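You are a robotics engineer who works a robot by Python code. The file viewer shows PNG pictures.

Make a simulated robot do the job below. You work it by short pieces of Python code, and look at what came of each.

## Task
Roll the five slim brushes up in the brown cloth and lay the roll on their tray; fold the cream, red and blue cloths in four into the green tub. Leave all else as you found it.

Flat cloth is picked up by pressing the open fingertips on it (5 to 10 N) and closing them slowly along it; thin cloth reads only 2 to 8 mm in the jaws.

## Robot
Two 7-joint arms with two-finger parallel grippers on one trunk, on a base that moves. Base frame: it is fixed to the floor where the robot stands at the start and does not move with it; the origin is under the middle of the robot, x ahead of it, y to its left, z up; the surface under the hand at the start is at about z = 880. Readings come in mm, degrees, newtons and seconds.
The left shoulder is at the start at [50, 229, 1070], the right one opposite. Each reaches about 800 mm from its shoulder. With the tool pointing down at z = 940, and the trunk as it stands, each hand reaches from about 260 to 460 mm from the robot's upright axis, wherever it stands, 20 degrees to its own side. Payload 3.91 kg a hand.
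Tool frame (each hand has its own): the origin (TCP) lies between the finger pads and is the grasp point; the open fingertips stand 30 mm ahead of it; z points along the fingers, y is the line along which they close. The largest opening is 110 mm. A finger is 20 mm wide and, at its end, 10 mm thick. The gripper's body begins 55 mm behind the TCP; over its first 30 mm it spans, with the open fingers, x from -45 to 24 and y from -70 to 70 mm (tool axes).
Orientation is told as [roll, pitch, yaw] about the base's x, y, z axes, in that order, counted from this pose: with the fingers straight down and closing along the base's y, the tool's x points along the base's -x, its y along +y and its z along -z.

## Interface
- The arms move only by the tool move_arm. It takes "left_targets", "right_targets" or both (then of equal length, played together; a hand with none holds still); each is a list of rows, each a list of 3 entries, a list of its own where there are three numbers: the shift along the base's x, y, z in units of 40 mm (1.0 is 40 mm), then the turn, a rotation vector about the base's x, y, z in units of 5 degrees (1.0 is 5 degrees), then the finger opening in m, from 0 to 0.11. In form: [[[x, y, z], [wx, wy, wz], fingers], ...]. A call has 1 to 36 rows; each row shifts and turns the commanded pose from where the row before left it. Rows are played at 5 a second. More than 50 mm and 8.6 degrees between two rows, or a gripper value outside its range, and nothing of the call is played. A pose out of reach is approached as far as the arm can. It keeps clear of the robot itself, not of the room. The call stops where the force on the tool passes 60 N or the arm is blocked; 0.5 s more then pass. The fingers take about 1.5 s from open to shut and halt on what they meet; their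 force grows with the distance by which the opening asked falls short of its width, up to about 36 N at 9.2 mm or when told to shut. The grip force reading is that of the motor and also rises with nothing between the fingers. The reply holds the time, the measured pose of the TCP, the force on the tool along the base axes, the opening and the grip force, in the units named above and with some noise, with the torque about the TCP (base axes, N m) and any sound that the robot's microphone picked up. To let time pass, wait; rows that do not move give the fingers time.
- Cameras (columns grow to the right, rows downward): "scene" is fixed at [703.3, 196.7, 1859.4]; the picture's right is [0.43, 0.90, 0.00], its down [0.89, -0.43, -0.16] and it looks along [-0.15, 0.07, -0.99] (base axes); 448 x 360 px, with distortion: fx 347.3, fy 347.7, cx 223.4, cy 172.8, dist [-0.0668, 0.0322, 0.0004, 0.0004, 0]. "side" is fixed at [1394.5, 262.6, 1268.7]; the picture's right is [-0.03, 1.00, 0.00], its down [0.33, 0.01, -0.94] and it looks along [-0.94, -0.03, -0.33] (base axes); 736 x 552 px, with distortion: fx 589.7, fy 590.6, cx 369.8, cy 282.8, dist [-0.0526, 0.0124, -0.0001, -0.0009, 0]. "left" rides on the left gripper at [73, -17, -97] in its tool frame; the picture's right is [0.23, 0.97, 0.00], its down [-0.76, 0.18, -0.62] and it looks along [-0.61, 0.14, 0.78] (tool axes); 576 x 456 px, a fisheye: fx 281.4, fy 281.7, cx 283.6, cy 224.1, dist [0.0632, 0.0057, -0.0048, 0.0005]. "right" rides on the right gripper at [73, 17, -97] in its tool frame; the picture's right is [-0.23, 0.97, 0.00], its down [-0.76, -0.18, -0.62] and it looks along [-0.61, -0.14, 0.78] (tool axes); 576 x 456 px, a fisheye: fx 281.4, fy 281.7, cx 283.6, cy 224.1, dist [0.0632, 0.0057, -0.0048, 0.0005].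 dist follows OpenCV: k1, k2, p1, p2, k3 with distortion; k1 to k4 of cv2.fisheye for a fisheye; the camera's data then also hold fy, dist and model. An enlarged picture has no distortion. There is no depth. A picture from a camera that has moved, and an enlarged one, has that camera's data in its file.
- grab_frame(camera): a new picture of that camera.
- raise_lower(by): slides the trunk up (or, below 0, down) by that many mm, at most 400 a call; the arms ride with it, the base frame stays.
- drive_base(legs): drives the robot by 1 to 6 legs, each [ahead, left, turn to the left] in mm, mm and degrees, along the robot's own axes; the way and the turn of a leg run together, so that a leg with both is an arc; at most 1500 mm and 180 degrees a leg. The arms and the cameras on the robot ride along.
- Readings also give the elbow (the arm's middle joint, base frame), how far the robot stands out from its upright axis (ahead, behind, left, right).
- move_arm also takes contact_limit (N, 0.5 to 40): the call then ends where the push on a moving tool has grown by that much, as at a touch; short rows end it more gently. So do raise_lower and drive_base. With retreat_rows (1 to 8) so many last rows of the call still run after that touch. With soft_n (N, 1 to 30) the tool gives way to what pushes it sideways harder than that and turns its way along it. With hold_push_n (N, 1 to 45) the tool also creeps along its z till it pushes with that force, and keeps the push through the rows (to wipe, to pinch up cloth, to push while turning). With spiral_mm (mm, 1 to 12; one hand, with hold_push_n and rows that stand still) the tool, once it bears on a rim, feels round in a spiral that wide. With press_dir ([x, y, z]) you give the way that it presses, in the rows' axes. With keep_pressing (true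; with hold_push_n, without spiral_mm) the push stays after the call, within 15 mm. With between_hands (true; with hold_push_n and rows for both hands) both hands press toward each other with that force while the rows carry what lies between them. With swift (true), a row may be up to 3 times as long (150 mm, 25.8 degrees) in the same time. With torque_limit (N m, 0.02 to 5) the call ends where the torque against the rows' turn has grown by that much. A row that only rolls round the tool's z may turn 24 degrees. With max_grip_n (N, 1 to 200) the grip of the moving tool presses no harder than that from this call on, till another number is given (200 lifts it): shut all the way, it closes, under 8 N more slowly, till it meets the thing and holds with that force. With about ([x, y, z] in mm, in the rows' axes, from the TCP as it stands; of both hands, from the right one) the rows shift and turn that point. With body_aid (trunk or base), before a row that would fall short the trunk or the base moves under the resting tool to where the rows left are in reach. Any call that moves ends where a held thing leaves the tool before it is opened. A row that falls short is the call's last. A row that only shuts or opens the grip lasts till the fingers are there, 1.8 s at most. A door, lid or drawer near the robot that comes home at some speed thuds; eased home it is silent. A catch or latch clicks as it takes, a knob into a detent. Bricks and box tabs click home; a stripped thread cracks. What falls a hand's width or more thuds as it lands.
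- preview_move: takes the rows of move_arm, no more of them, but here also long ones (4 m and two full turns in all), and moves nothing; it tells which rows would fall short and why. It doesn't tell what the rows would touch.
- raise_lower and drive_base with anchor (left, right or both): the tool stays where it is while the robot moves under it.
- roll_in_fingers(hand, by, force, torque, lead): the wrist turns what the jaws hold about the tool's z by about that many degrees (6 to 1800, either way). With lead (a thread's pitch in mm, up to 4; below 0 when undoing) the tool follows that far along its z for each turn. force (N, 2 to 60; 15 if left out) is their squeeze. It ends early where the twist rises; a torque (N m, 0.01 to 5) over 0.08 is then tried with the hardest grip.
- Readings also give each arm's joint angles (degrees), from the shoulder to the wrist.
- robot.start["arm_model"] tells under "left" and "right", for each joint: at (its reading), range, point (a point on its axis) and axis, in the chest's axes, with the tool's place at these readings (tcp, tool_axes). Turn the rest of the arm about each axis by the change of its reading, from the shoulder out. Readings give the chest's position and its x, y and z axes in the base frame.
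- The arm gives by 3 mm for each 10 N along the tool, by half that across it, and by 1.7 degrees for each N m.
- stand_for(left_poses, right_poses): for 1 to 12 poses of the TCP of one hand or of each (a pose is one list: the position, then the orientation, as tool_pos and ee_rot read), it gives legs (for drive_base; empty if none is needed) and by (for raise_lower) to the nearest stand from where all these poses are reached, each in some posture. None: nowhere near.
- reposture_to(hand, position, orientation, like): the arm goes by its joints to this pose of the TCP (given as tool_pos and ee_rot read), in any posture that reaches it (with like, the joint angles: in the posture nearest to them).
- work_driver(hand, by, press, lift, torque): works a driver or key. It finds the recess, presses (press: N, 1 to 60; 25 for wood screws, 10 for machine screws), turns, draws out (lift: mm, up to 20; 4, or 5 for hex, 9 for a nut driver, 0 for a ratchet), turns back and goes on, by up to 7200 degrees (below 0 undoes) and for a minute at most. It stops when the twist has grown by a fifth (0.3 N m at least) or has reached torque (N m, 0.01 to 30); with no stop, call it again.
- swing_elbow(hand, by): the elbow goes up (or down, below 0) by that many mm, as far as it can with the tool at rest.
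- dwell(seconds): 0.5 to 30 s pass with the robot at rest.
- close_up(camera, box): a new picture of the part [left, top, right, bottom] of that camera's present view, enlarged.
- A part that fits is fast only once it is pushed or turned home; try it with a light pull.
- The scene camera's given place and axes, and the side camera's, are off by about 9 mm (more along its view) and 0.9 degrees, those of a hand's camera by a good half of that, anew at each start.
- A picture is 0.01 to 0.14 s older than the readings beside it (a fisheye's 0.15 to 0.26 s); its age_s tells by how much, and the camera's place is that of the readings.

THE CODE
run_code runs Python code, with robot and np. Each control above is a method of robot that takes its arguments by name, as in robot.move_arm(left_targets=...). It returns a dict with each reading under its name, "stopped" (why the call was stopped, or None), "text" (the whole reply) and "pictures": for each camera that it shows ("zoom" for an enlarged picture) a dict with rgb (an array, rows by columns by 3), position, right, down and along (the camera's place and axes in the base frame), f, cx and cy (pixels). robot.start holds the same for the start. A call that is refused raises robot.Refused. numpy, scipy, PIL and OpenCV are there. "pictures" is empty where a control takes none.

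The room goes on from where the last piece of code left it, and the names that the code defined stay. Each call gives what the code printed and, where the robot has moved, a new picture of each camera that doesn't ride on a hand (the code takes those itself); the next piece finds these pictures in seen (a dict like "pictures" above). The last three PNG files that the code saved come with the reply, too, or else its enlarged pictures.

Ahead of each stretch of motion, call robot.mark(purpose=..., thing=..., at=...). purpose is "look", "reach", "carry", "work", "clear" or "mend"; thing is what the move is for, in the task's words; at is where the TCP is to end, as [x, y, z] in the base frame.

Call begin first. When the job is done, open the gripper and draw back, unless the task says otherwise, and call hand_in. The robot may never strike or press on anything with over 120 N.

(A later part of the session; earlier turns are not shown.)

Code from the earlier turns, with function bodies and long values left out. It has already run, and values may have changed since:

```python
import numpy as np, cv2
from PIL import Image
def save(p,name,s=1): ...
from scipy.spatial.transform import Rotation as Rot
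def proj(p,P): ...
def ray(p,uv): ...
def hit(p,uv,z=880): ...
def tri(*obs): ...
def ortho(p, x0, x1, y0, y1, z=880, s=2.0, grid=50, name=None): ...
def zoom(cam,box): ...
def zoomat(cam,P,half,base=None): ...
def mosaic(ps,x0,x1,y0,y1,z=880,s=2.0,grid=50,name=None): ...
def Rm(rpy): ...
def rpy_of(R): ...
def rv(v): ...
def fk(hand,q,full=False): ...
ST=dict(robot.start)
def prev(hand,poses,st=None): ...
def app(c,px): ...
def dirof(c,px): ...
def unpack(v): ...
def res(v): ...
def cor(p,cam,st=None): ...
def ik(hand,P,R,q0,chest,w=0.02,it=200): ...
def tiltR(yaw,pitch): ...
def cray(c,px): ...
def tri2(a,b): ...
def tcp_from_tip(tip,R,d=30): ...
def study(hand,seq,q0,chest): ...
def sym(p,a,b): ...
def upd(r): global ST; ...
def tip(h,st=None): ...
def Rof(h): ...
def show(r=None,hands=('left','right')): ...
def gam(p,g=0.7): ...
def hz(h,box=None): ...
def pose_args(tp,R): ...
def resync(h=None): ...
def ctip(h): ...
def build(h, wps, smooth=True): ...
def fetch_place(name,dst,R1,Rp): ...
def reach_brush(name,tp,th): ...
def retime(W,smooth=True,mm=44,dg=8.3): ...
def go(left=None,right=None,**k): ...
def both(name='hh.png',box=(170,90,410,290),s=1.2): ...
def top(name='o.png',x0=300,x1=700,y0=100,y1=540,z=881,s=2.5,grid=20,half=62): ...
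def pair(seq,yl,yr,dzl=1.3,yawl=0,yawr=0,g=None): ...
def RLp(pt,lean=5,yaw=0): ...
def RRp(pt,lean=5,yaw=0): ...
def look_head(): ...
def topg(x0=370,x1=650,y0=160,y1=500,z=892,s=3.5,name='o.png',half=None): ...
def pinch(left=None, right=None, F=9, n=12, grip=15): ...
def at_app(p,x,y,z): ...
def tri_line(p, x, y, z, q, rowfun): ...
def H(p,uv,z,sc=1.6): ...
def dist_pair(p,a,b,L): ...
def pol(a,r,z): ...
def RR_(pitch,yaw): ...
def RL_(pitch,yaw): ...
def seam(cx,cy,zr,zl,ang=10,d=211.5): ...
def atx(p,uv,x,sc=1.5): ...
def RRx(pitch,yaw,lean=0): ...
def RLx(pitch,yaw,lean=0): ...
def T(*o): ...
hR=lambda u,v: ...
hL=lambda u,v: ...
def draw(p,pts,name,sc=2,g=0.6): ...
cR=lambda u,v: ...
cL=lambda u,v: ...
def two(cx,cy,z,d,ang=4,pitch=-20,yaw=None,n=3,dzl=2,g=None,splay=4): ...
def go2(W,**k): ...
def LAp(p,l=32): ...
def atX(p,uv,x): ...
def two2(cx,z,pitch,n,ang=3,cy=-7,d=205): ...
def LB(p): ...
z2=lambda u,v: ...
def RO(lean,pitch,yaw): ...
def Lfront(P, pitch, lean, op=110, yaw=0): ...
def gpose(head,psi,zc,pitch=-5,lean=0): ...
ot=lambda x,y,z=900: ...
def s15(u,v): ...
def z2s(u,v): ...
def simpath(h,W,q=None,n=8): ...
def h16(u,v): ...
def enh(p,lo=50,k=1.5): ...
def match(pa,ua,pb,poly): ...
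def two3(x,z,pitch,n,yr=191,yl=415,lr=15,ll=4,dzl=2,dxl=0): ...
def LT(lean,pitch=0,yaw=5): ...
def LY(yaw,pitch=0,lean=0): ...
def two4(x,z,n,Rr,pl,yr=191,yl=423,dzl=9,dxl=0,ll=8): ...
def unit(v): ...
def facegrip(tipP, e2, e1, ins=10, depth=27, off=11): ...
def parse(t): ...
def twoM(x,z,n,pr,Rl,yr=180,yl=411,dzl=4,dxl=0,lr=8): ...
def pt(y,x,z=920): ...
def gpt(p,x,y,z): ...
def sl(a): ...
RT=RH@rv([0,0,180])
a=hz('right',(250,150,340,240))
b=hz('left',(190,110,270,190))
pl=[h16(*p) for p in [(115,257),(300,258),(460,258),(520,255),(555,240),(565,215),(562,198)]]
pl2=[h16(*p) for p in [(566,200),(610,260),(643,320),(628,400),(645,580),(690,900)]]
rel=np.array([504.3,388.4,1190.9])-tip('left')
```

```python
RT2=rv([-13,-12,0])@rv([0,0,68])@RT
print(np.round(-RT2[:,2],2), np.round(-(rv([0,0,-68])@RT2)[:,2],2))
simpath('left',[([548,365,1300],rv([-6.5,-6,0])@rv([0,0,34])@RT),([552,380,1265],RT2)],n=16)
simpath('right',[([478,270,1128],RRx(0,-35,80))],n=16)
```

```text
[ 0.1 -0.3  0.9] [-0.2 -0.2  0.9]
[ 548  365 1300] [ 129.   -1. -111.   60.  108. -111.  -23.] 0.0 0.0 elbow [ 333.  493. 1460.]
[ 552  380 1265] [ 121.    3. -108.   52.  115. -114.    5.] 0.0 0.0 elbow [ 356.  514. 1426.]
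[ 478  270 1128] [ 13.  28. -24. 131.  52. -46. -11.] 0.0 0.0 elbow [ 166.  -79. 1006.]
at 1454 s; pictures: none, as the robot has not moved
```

```python
robot.mark(purpose='reach',thing='blue cloth',at=[485,250,1130])
go(left=[([548,365,1300],rv([-6.5,-6,0])@rv([0,0,34])@RT,0,6),([552,382,1265],RT2,0,6)],right=[([502,250,1112],RRx(0,-14,86),38,6),([492,272,1120],RRx(0,-30,80),42,6)])
upd(robot.dwell(seconds=1.5))
a=hz('right',(170,70,370,280)); Image.fromarray(gam(a,0.6)).resize((int(a['rgb'].shape[1]*1.6),int(a['rgb'].shape[0]*1.6)),Image.LANCZOS).save('l0.png')
b=hz('left',(170,70,350,250)); Image.fromarray(gam(b,0.7)).resize((int(b['rgb'].shape[1]*1.6),int(b['rgb'].shape[0]*1.6)),Image.LANCZOS).save('z1.png')
sd=cor(zoomat('side',[530,360,1130],130),'side'); save(sd,'o.png',1.5)
```

```text
t 1456.7 stopped: None {}
  left tip [ 551.6  382.  1265.1] rot [10.9, 15.5, -37.4] F [-0.4, 1.4, 0.2] gap 2.6 grip 26.5 q [ 125    2 -117   53  122 -110    3]
  right tip [ 491.8  271.6 1120.2] rot [1.2, -80.4, 58.9] F [0.2, -0.4, 0.1] gap 43.2 grip 0.1 q [  90   53 -114  124  129   16  -50]
at 1459 s; pictures: scene, side, l0.png, z1.png, o.png
```

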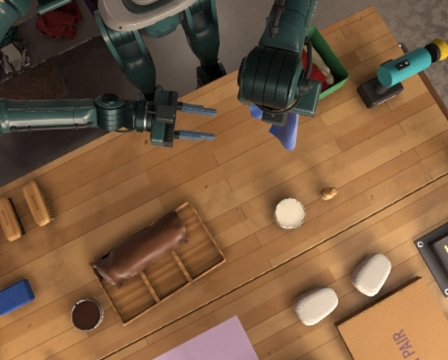

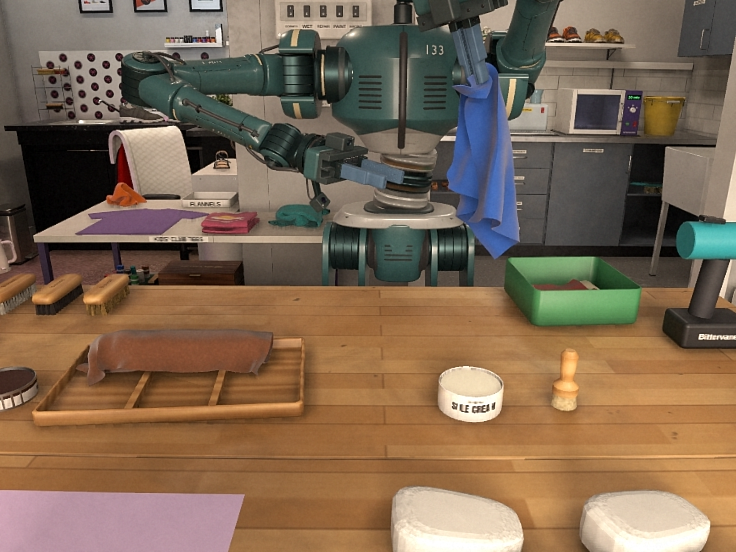

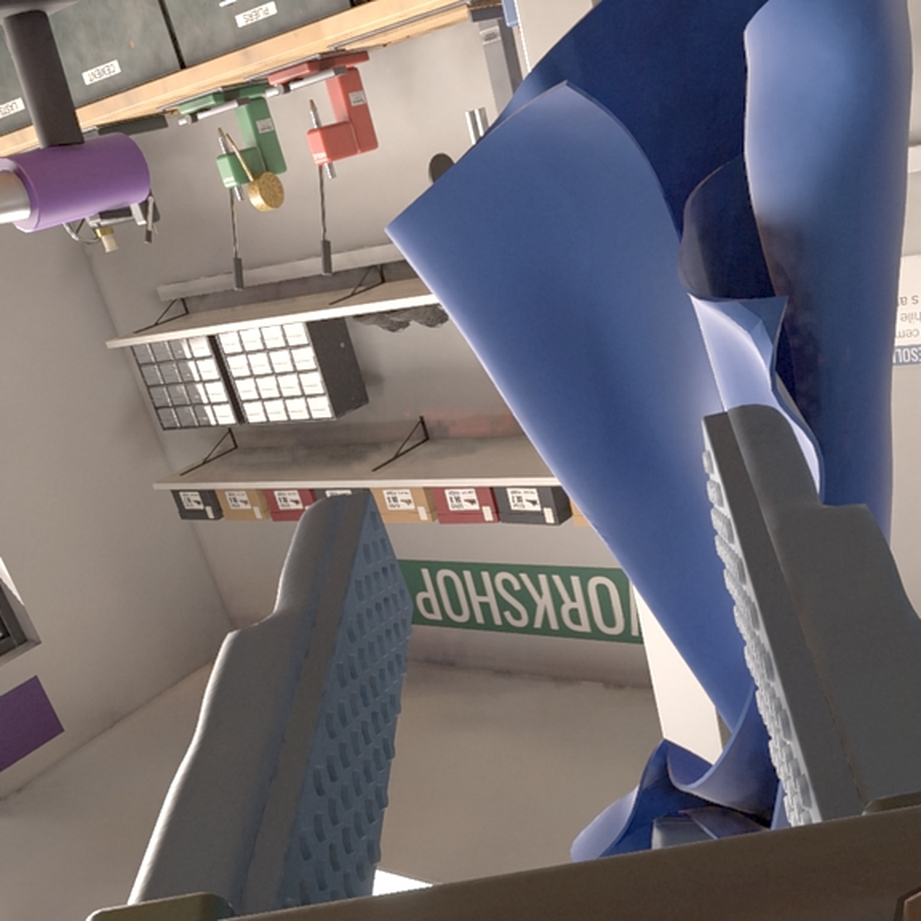

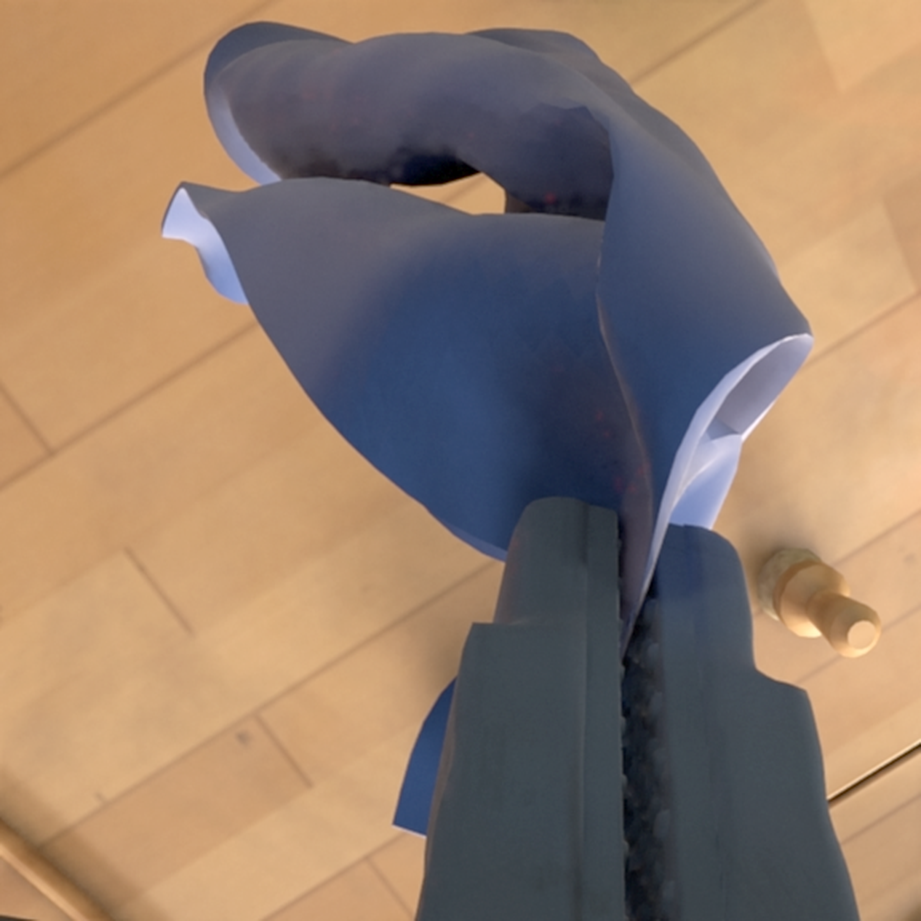

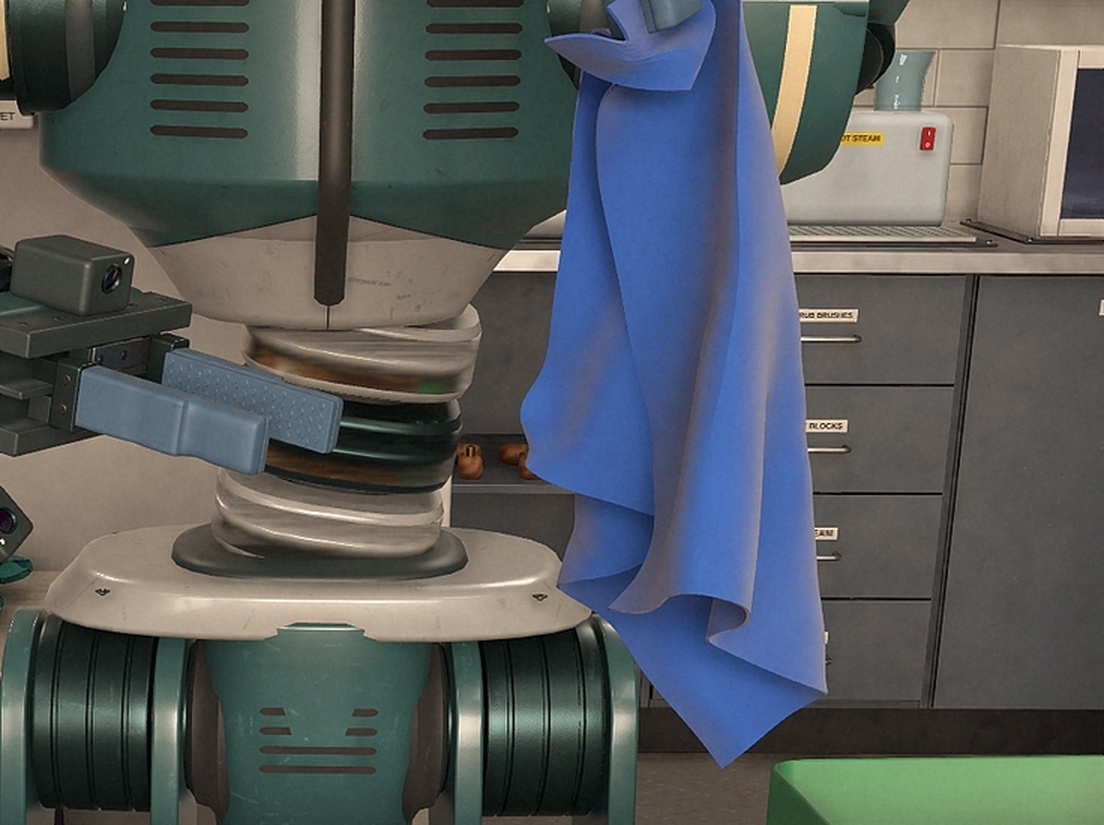

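```python
print('S1',T((a,h16(567,82)),(sd,s15(608,609))))
pl=[h16(*p) for p in [(567,82),(510,115),(450,170),(387,230)]]
for u in [(640,612),(665,598),(700,595),(745,605)]: print(u,match(sd,s15(*u),a,pl))
pl=[h16(*p) for p in [(567,82),(610,112),(650,165),(680,240),(700,330),(725,410),(760,600)]]
for u in [(625,590),(645,560),(654,510),(648,410),(625,290)]: print(u,match(sd,s15(*u),a,pl))
print('S2',T((a,h16(787,297)),(b,h16(162,235))))
pl=[s15(*p) for p in [(520,410),(530,445),(527,470),(560,488),(652,515)]]
for u in [(787,297),(770,297),(740,297),(700,297),(685,280)]: print(u,match(a,h16(*u),sd,pl))
print('bottom',gpt(sd,565,418,1010)*1.5)
```

```text
S1 (array([ 538.8,  380.6, 1069.9]), [1.8, 1.8])
(640, 612) (array([ 551.8,  389.9, 1071.8]), 1.5, array([538.,  98.]))
(665, 598) (array([ 577.6,  394. , 1081.4]), 0.0, array([463., 158.]))
(700, 595) (array([ 595. ,  402.6, 1086.6]), 0.0, array([432., 187.]))
(745, 605) (array([ 597.1,  417.2, 1083.9]), 0.1, array([454., 166.]))
(625, 590) (array([ 537.7,  386.1, 1074.8]), 0.1, array([585.,  95.]))
(645, 560) (array([ 533.4,  393.1, 1084.5]), 0.1, array([627., 135.]))
(654, 510) (array([ 528.2,  395.9, 1101. ]), 0.3, array([667., 208.]))
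(648, 410) (array([ 522.1,  392.4, 1135.3]), 0.1, array([711., 364.]))
(625, 290) (array([ 514.7,  382.7, 1176.1]), 0.5, array([750., 546.]))
S2 (array([ 491.8,  351.4, 1113.9]), [5.3, 5.3])
(787, 297) (array([ 487.6,  355.1, 1114.2]), 0.0, array([564., 482.]))
(770, 297) (array([ 490.6,  354.8, 1113.9]), 0.1, array([564., 484.]))
(740, 297) (array([ 496.1,  354.1, 1113. ]), 0.1, array([564., 490.]))
(700, 297) (array([ 503.6,  353.2, 1111.8]), 0.0, array([563., 498.]))
(685, 280) (array([ 507.9,  357. , 1109. ]), 0.0, array([575., 508.]))
bottom [715.2 789.7]
at 1459 s; pictures: none, as the robot has not moved
```

```python
a=hz('right',(300,115,370,185)); Image.fromarray(gam(a,0.7)).resize((int(a['rgb'].shape[1]*1.6),int(a['rgb'].shape[0]*1.6)),Image.LANCZOS).save('l0.png')
b=hz('left',(190,90,245,145)); Image.fromarray(gam(b,0.8)).resize((int(b['rgb'].shape[1]*1.6),int(b['rgb'].shape[0]*1.6)),Image.LANCZOS).save('z1.png')
sd=cor(zoomat('side',[500,360,1125],45),'side'); save(sd,'o.png',1.5)
```

```text
at 1459 s; pictures: l0.png, z1.png, o.png
```

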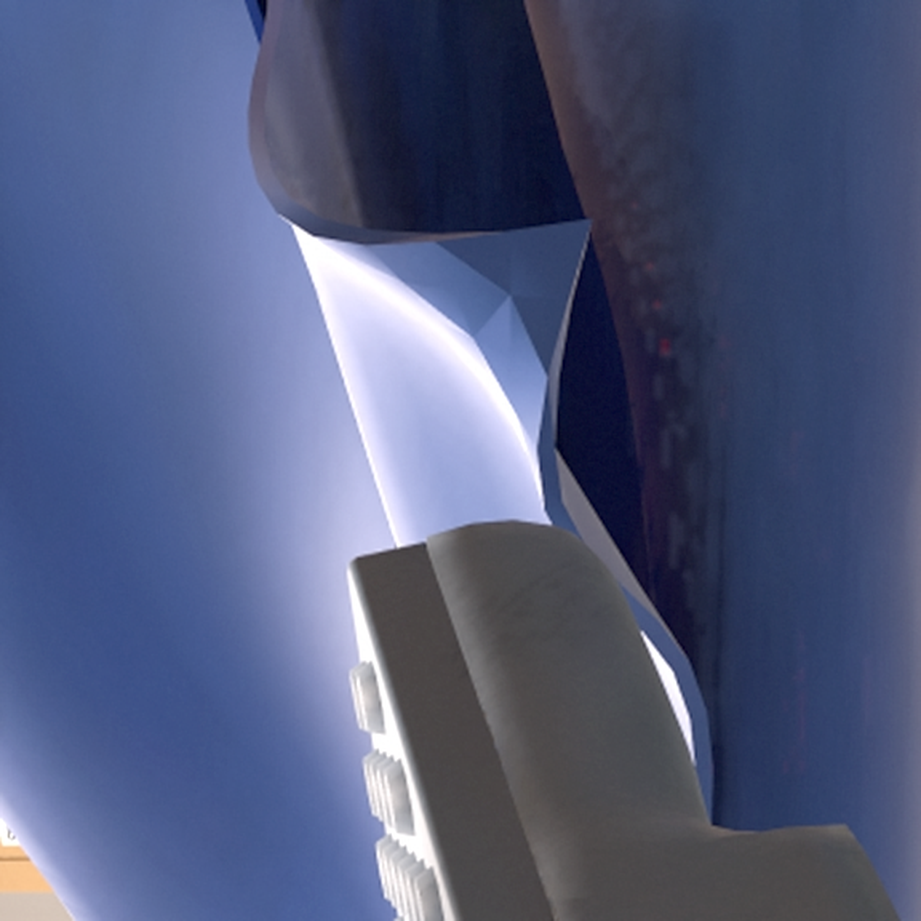

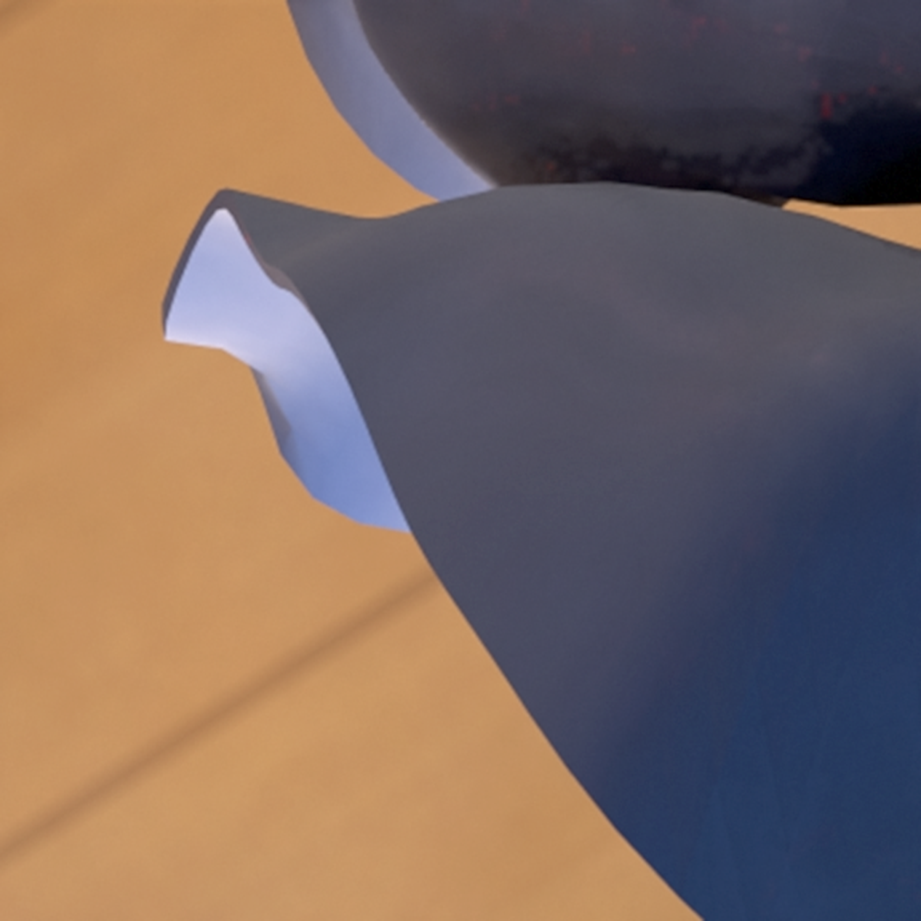

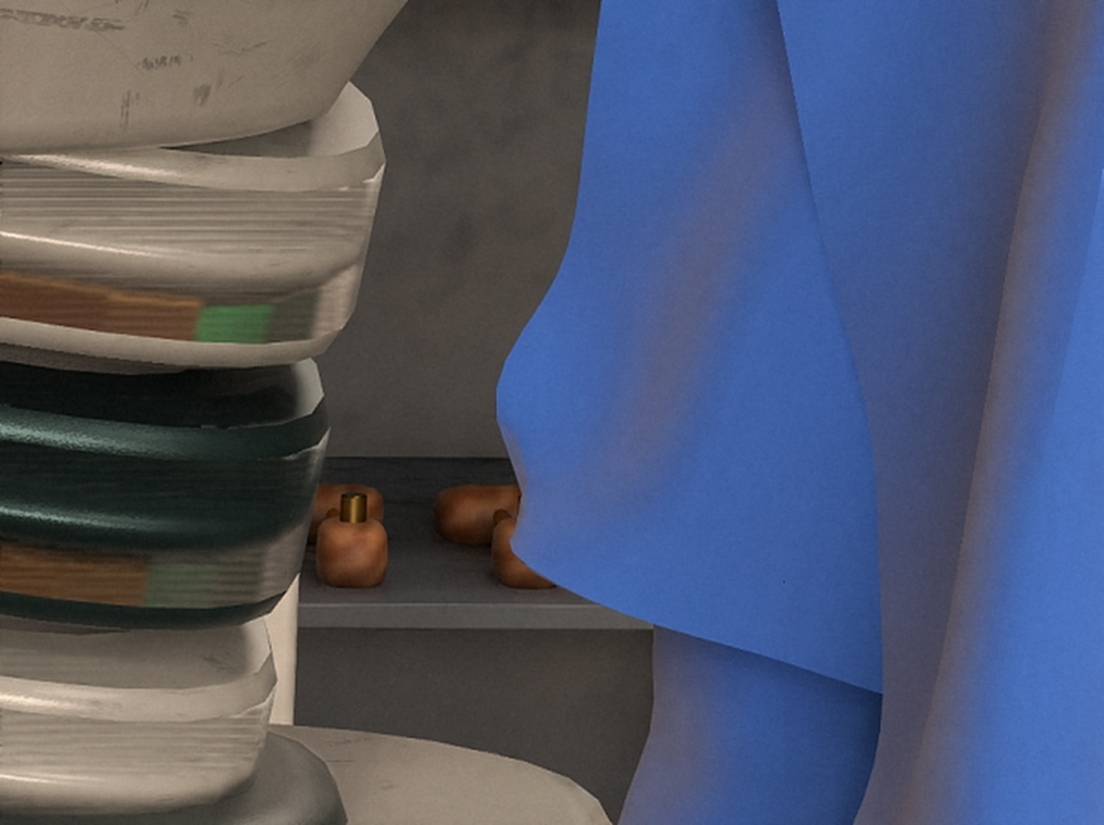

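```python
print('corner',T((a,h16(590,221)),(b,h16(166,340))))
pl=[h16(*p) for p in [(590,221),(440,240),(370,243),(315,236),(277,212),(250,150),(262,50)]]
for u in [(222,349),(255,370),(280,452),(312,497),(360,524),(410,533)]: print(u,match(b,h16(*u),a,pl))
for u in [(512,548),(560,585),(650,622),(760,657),(880,693)]: print('side',u,match(sd,s15(*u),a,pl))
pl=[h16(*p) for p in [(590,221),(555,380),(545,460),(555,520),(630,600),(690,670),(712,800)]]
for u in [(164,305),(185,255),(222,200)]: print('up',u,match(b,h16(*u),a,pl))
for u in [(520,490),(497,400),(505,360),(560,270),(580,180)]: print('side up',u,match(sd,s15(*u),a,pl))
```

```text
corner (array([ 492. ,  350.2, 1114.9]), [4.7, 4.7])
(222, 349) (array([ 498.7,  351.6, 1114.7]), 0.0, array([415., 241.]))
(255, 370) (array([ 500.9,  352.8, 1114.9]), 0.0, array([390., 242.]))
(280, 452) (array([ 506.5,  351. , 1112.3]), 0.0, array([288., 219.]))
(312, 497) (array([ 509.4,  351.5, 1109. ]), 1.0, array([256., 163.]))
(360, 524) (array([ 511.8,  354. , 1109.7]), 2.0, array([256., 163.]))
(410, 533) (array([ 513.9,  357.1, 1109.4]), 2.3, array([250., 150.]))
side (512, 548) (array([ 506.9,  352.2, 1112.7]), 0.0, array([291., 221.]))
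side (560, 585) (array([ 511.7,  357.8, 1109.1]), 0.1, array([250., 150.]))
side (650, 622) (array([ 515.1,  368.8, 1105.2]), 0.0, array([262.,  50.]))
side (760, 657) (array([ 521.8,  381.5, 1104.8]), 2.5, array([262.,  50.]))
side (880, 693) (array([ 529. ,  395.2, 1104.5]), 5.0, array([262.,  50.]))
up (164, 305) (array([ 493.5,  351.1, 1128.8]), 1.2, array([545., 460.]))
up (185, 255) (array([ 492.6,  353.7, 1127.3]), 0.0, array([549., 426.]))
up (222, 200) (array([ 490.6,  357.5, 1118.1]), 0.0, array([582., 255.]))
side up (520, 490) (array([ 489.2,  354.6, 1116.8]), 0.1, array([585., 244.]))
side up (497, 400) (array([ 492. ,  350.9, 1128.6]), 0.1, array([545., 460.]))
side up (505, 360) (array([ 491.6,  351.7, 1133.5]), 0.1, array([566., 531.]))
side up (560, 270) (array([ 488. ,  358.4, 1144.3]), 0.1, array([677., 655.]))
side up (580, 180) (array([ 487.6,  360.4, 1155.3]), 0.2, array([712., 800.]))
at 1459 s; pictures: none, as the robot has not moved
```

```python
Rg=RRx(0,-58,77); d=Rg[:,2]; n=Rg[:,1]; x=Rg[:,0]
pts=np.array([[489,354,1115],[498.7,351.6,1114.7],[506.7,351.6,1112.5],[511.7,357.8,1109],[515,369,1105],[491,352,1129],[488,358,1144]])
G=np.array([512.,363,1118])
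print(np.round((pts-G)@Rg,1))
robot.mark(purpose='reach',thing='blue cloth',at=list(np.round(G-30*d)))
go(right=[(G-55*d+np.array([6,-22,-2]),RRx(0,-46,78),34,4),(G-36*d,Rg,30,4)])
a=hz('right',(220,100,370,250)); Image.fromarray(gam(a,0.7)).resize((int(a['rgb'].shape[1]*1.6),int(a['rgb'].shape[0]*1.6)),Image.LANCZOS).save('l0.png')
b=hz('left',(150,70,280,200)); Image.fromarray(gam(b,0.8)).resize((int(b['rgb'].shape[1]*1.6),int(b['rgb'].shape[0]*1.6)),Image.LANCZOS).save('z1.png')
sd=cor(zoomat('side',[500,350,1120],45),'side'); save(sd,'o.png',1.5)
```

```text
[[  8.4   4.6 -23. ]
 [  7.1  -2.6 -16.1]
 [  7.7  -6.9  -9. ]
 [  9.4  -4.3  -0.9]
 [ 11.4   3.5   8.5]
 [ -5.4   1.8 -25.5]
 [-20.2   8.5 -28.3]]
PREVIEW rows 8 max step 16 mm 4.8 deg: right hand would fall short: row 6, 7, 8 (row 6: joint 5 at its end (1 is at the shoulder); short by 10.0 mm and 3.0 degrees; another posture of the arm reaches the last pose; with body_aid the robot looks for a place from which the rows are in reach)
Traceback (most recent call last):
  File "code485", line 6, in <module>
    go(right=[(G-55*d+np.array([6,-22,-2]),RRx(0,-46,78),34,4),(G-36*d,Rg,30,4)])
    ~~^^^^^^^^^^^^^^^^^^^^^^^^^^^^^^^^^^^^^^^^^^^^^^^^^^^^^^^^^^^^^^^^^^^^^^^^^^^
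  File "code25", line 18, in go
    return _go2(**W,**k)
  File "code18", line 7, in go
    with contextlib.redirect_stdout(b): r=_go(*a,**k)
                                          ~~~^^^^^^^^
  File "code16", line 48, in go
    raise RuntimeError('would fall short')
RuntimeError: would fall short
at 1459 s; pictures: scene, side
```

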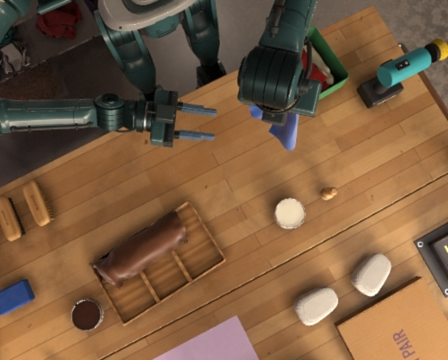

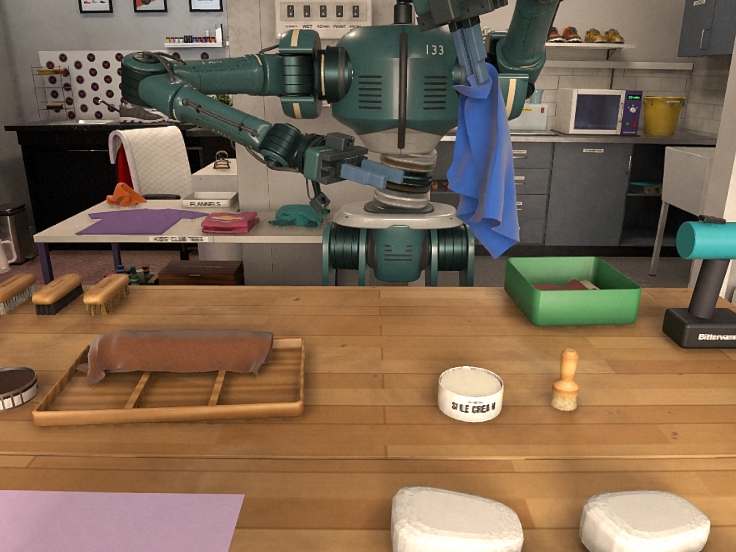

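```python
print(ST['right_joint angles'],ST['right_elbow'])
def rows_for(h,W):
    P0=np.array(ST[h+'_tool_pos'],float); Rp=Rof(h); out=[]
    for P,R in W:
        Pt=np.array(P)-30*R[:,2]
        out.append([list((Pt-P0)/40),list(np.degrees(Rot.from_matrix(R@Rp.T).as_rotvec())/5),0.03]); P0,Rp=Pt,R
    return out
for yw,ln in ((-58,77),(-50,77),(-45,77),(-50,70),(-58,66),(-50,85)):
    R_=RRx(0,yw,ln); W=[(G-36*R_[:,2],R_),(G,R_)]
    r=robot.preview_move(right_targets=rows_for('right',W)); print(yw,ln,r['text'][:200].replace('\n',' '))
    simpath('right',W,n=20)
```

```text
[89.8, 53.4, -114.1, 124.4, 129.3, 16.3, -50.1] [285.1, -179.1, 1263.0]
-58 77 right hand would fall short: row 1, 2 (row 1: joint 5 at its end (1 is at the shoulder); short by 27.0 mm and 9.0 degrees; another posture of the arm reaches the last pose; with body_aid the robot loo
[ 482.  344. 1126.] [  53.   26.  -78.  131.  164.   71. -113.] 21.7 6.9 elbow [ 318.  -60. 1102.]
[ 512.  363. 1118.] [  48.   22.  -73.  123.  164.   65. -119.] 22.1 7.3 elbow [ 310.  -37. 1079.]
-50 77 right hand would fall short: row 1, 2 (row 1: joint 3, 5 at its end (1 is at the shoulder); short by 8.0 mm and 2.0 degrees; another posture of the arm reaches the last pose; with body_aid the robot l
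[ 485.  340. 1126.] [  92.   30. -114.  131.  164.   61.  -76.] 20.6 7.1 elbow [ 365.  -78. 1273.]
[ 512.  363. 1118.] [  90.   26. -111.  123.  164.   57.  -77.] 22.1 7.9 elbow [ 373.  -59. 1262.]
-45 77 every row is in reach
[ 487.  338. 1126.] [ 100.   30. -122.  130.  164.   53.  -67.] 5.8 2.2 elbow [ 361.  -81. 1311.]
[ 512.  363. 1118.] [ 100.   24. -121.  122.  164.   51.  -65.] 7.0 2.7 elbow [ 373.  -53. 1309.]
-50 70 right hand would fall short: row 1, 2 (row 1: joint 3, 5 at its end (1 is at the shoulder); short by 17.0 mm and 5.0 degrees; another posture of the arm reaches the last pose; with body_aid the robot 
[ 486.  341. 1130.] [ 126.    9. -139.  132.  164.   58.  -40.] 38.5 13.8 elbow [ 344.   21. 1441.]
[ 512.  363. 1118.] [ 121.    8. -137.  124.  164.   55.  -42.] 38.9 14.4 elbow [ 358.   31. 1419.]
-58 66 right hand would fall short: row 1, 2 (row 1: joint 5 at its end (1 is at the shoulder); short by 39.0 mm and 14.0 degrees; another posture of the arm reaches the last pose; with body_aid the robot lo
[ 484.  346. 1133.] [ 142.  -10. -143.  134.  164.   58.  -18.] 75.1 26.6 elbow [ 286.  124. 1500.]
[ 512.  363. 1118.] [ 139.  -15. -146.  125.  164.   54.  -15.] 67.4 25.1 elbow [ 292.  151. 1486.]
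-50 85 every row is in reach
[ 485.  340. 1121.] [  70.   34. -100.  129.  156.   57.  -87.] 0.0 0.0 elbow [ 337.  -99. 1178.]
[ 512.  363. 1118.] [ 70.  30. -98. 122. 158.  54. -87.] 0.0 0.0 elbow [ 349.  -76. 1175.]
at 1459 s; pictures: scene, side
```

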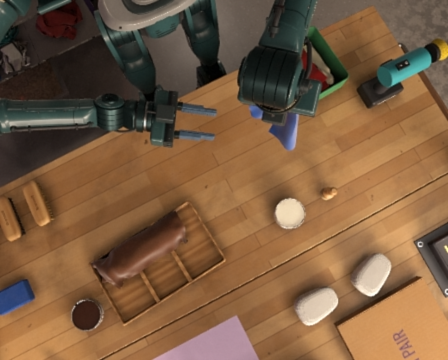

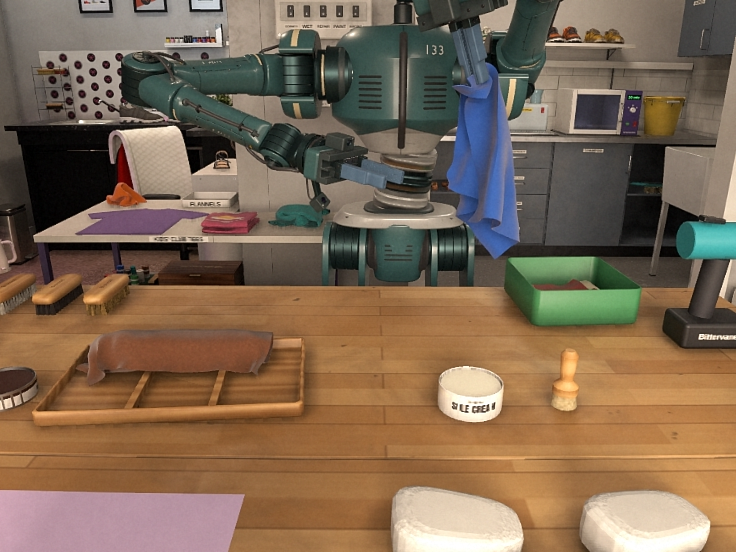

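```python
Rg=RRx(0,-53,84); d=Rg[:,2]; n=Rg[:,1]; x=Rg[:,0]
G=np.array([511.,364,1119])
print(np.round((pts-G)@Rg,1))
robot.mark(purpose='reach',thing='blue cloth',at=list(np.round(G-30*d)))
go(right=[(G-55*d+np.array([8,-20,-2]),RRx(0,-43,83),34,4),(G-36*d,Rg,30,4)])
a=hz('right',(220,100,370,250)); Image.fromarray(gam(a,0.7)).resize((int(a['rgb'].shape[1]*1.6),int(a['rgb'].shape[0]*1.6)),Image.LANCZOS).save('l0.png')
b=hz('left',(150,70,280,200)); Image.fromarray(gam(b,0.8)).resize((int(b['rgb'].shape[1]*1.6),int(b['rgb'].shape[0]*1.6)),Image.LANCZOS).save('z1.png')
sd=cor(zoomat('side',[500,350,1120],45),'side'); save(sd,'o.png',1.5)
```

```text
[[  6.4   5.3 -23. ]
 [  6.1  -2.5 -16.7]
 [  7.6  -7.3 -10.2]
 [ 10.3  -5.4  -2.1]
 [ 13.3   1.6   7.6]
 [ -7.5   2.5 -24.1]
 [-22.6   9.  -24.5]]
t 1460.9 stopped: None {}
  right tip [ 482.   342.7 1122.8] rot [0.7, -84.0, 36.1] F [0.5, -0.6, -0.3] gap 31.1 grip 0.0 q [  89   26 -117  130  160   70  -70]
at 1461 s; pictures: scene, side, l0.png, z1.png, o.png
```

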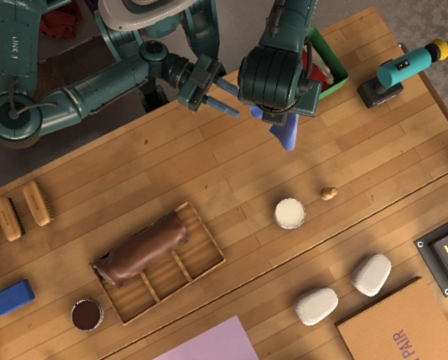

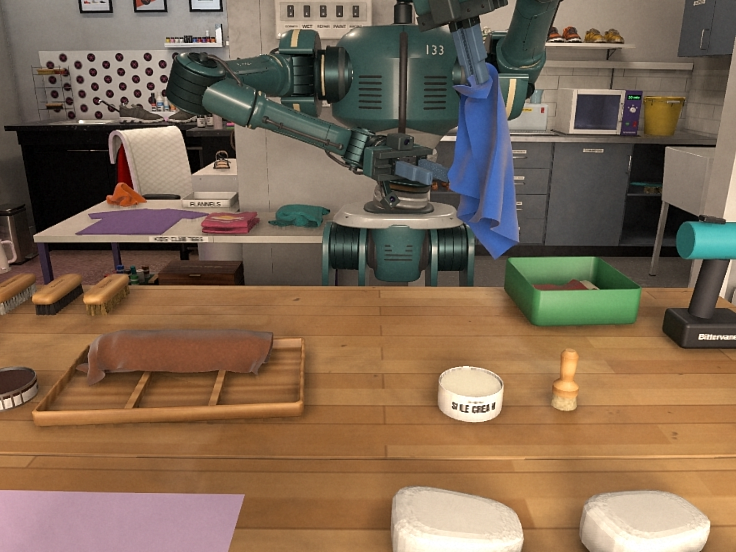

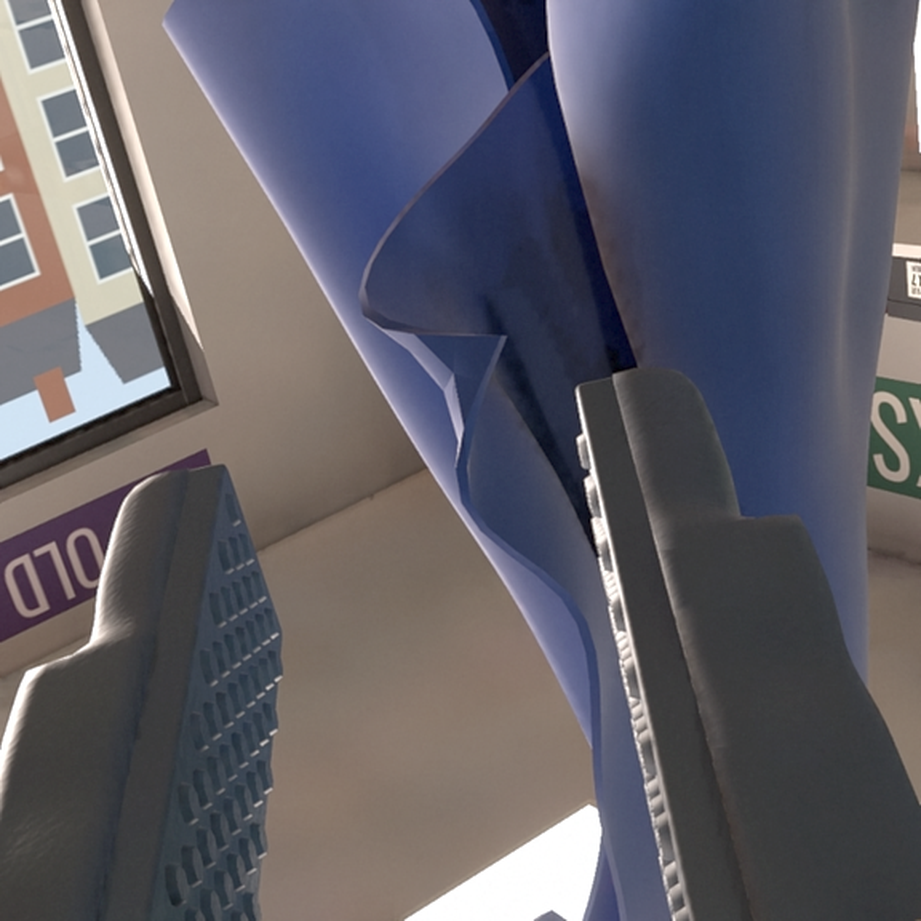

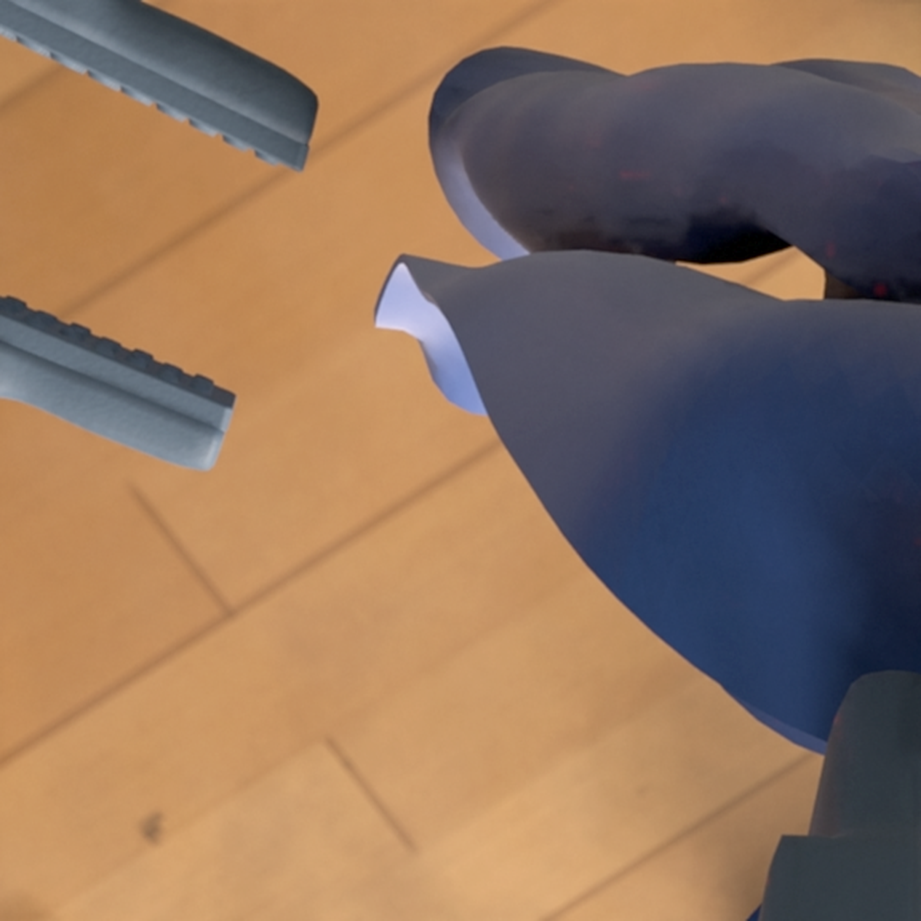

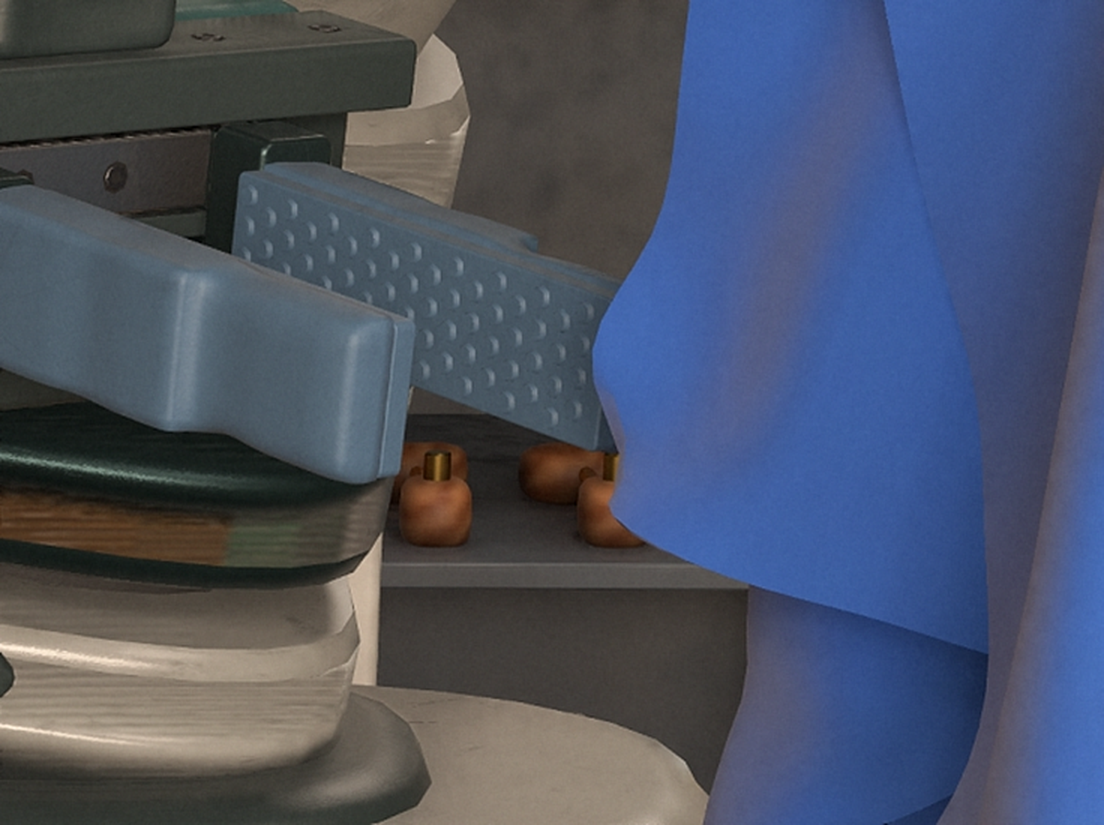

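```python
P=tip('right'); G2=P+38*d-1.5*n
print(G2,n)
go(right=[(P+12*d-1.5*n,Rg,23,2),(G2,Rg,23,3)])
a=hz('right',(220,100,370,250)); Image.fromarray(gam(a,0.7)).resize((int(a['rgb'].shape[1]*1.6),int(a['rgb'].shape[0]*1.6)),Image.LANCZOS).save('l0.png')
b=hz('left',(150,70,280,200)); Image.fromarray(gam(b,0.8)).resize((int(b['rgb'].shape[1]*1.6),int(b['rgb'].shape[0]*1.6)),Image.LANCZOS).save('z1.png')
sd=cor(zoomat('side',[500,350,1120],45),'side'); save(sd,'o.png',1.5)
```

```text
[ 513.1  364.2 1118.8] [-0.6  0.8  0. ]
t 1462.3 stopped: None {}
  right tip [ 512.7  364.4 1119.3] rot [1.2, -84.0, 35.7] F [0.2, -0.4, -0.1] gap 23.1 grip 0.1 q [  89   22 -116  122  161   65  -69]
at 1463 s; pictures: scene, side, l0.png, z1.png, o.png
```

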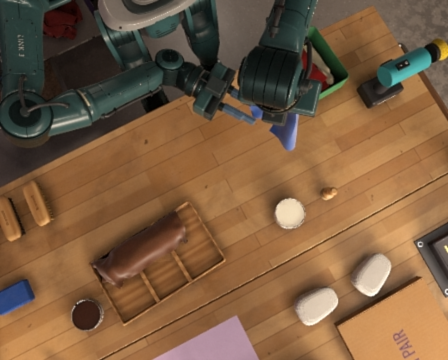

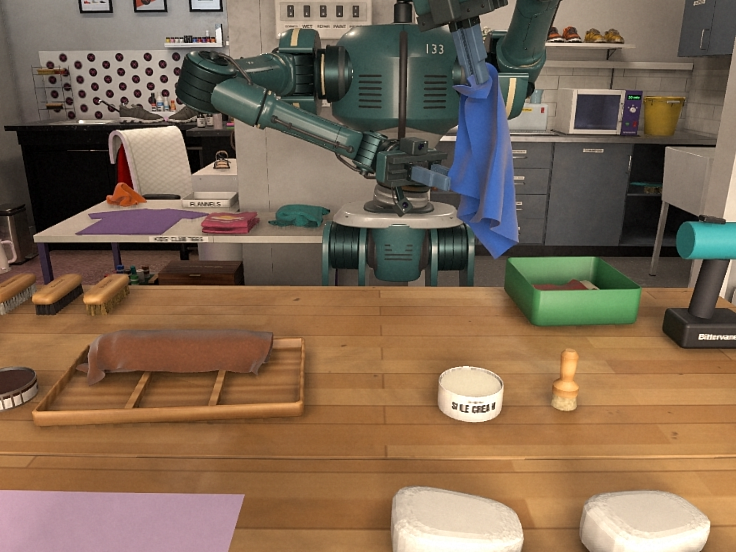

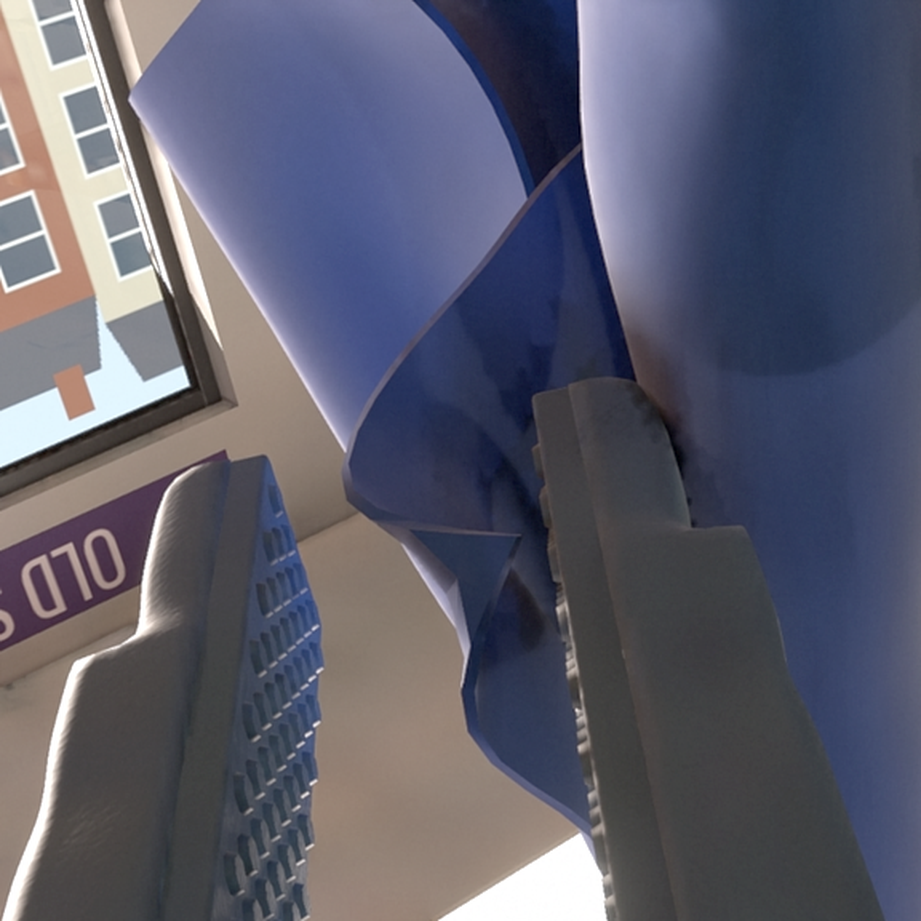

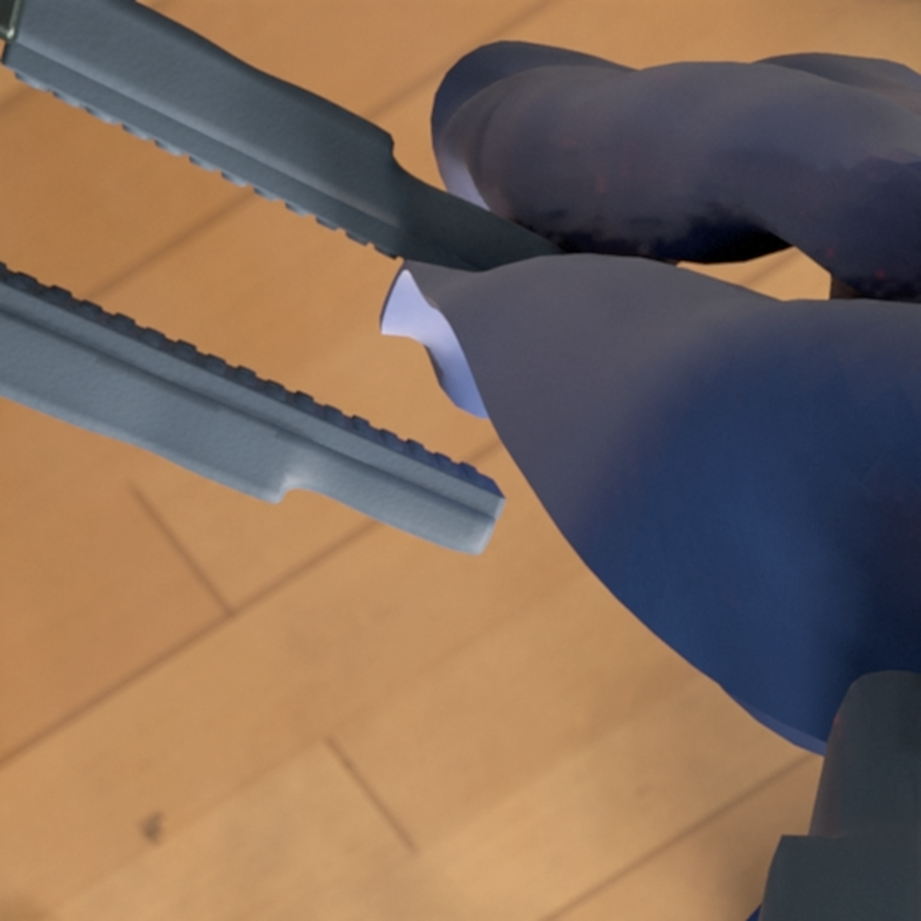

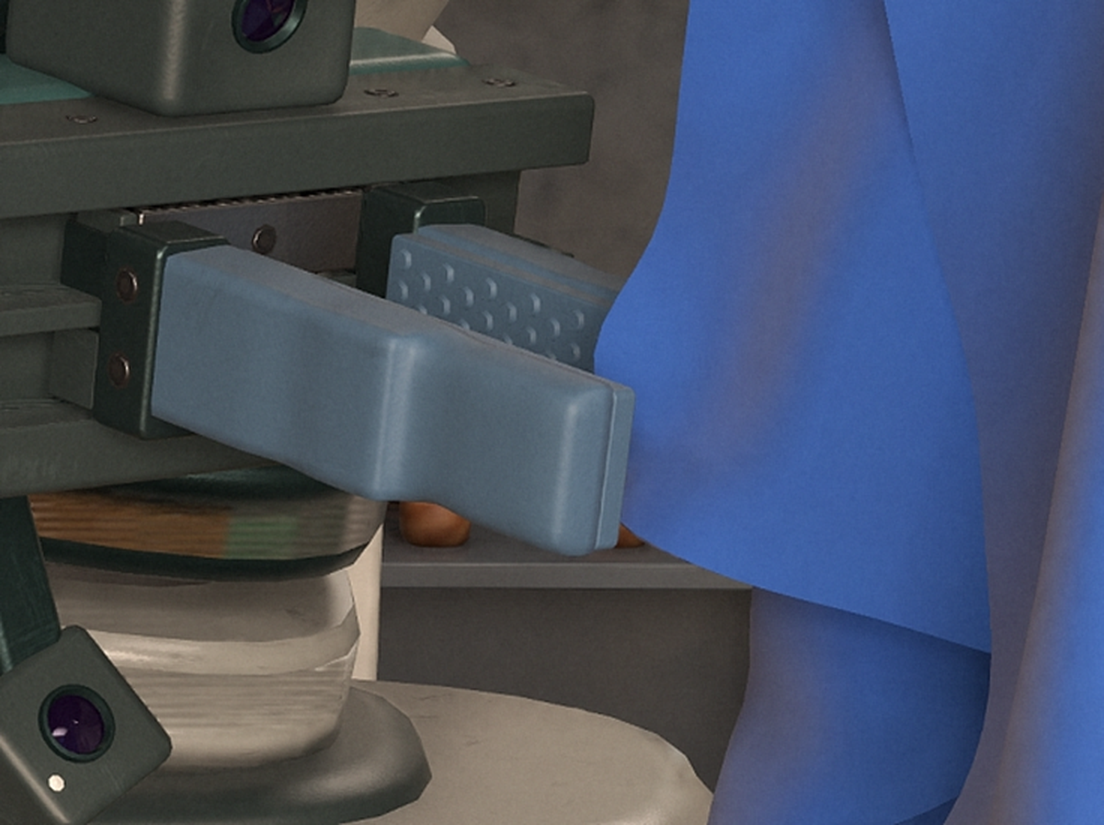

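```python
go(right=[(G2+2.5*d+np.array([0,0,0.5]),Rg,12,2),(None,None,0,4)],smooth=False,check=False)
a=hz('right',(220,100,370,250)); Image.fromarray(gam(a,0.7)).resize((int(a['rgb'].shape[1]*1.6),int(a['rgb'].shape[0]*1.6)),Image.LANCZOS).save('l0.png')
b=hz('left',(150,70,280,200)); Image.fromarray(gam(b,0.8)).resize((int(b['rgb'].shape[1]*1.6),int(b['rgb'].shape[0]*1.6)),Image.LANCZOS).save('z1.png')
sd=cor(zoomat('side',[500,350,1120],45),'side'); save(sd,'o.png',1.5)
```

```text
t 1469.5 stopped: None {}
  right tip [ 515.3  366.2 1119.5] rot [0.9, -84.0, 35.9] F [0.1, -0.4, -0.1] gap 2.0 grip 18.6 q [  89   22 -116  121  161   65  -69]
at 1470 s; pictures: scene, side, l0.png, z1.png, o.png
```

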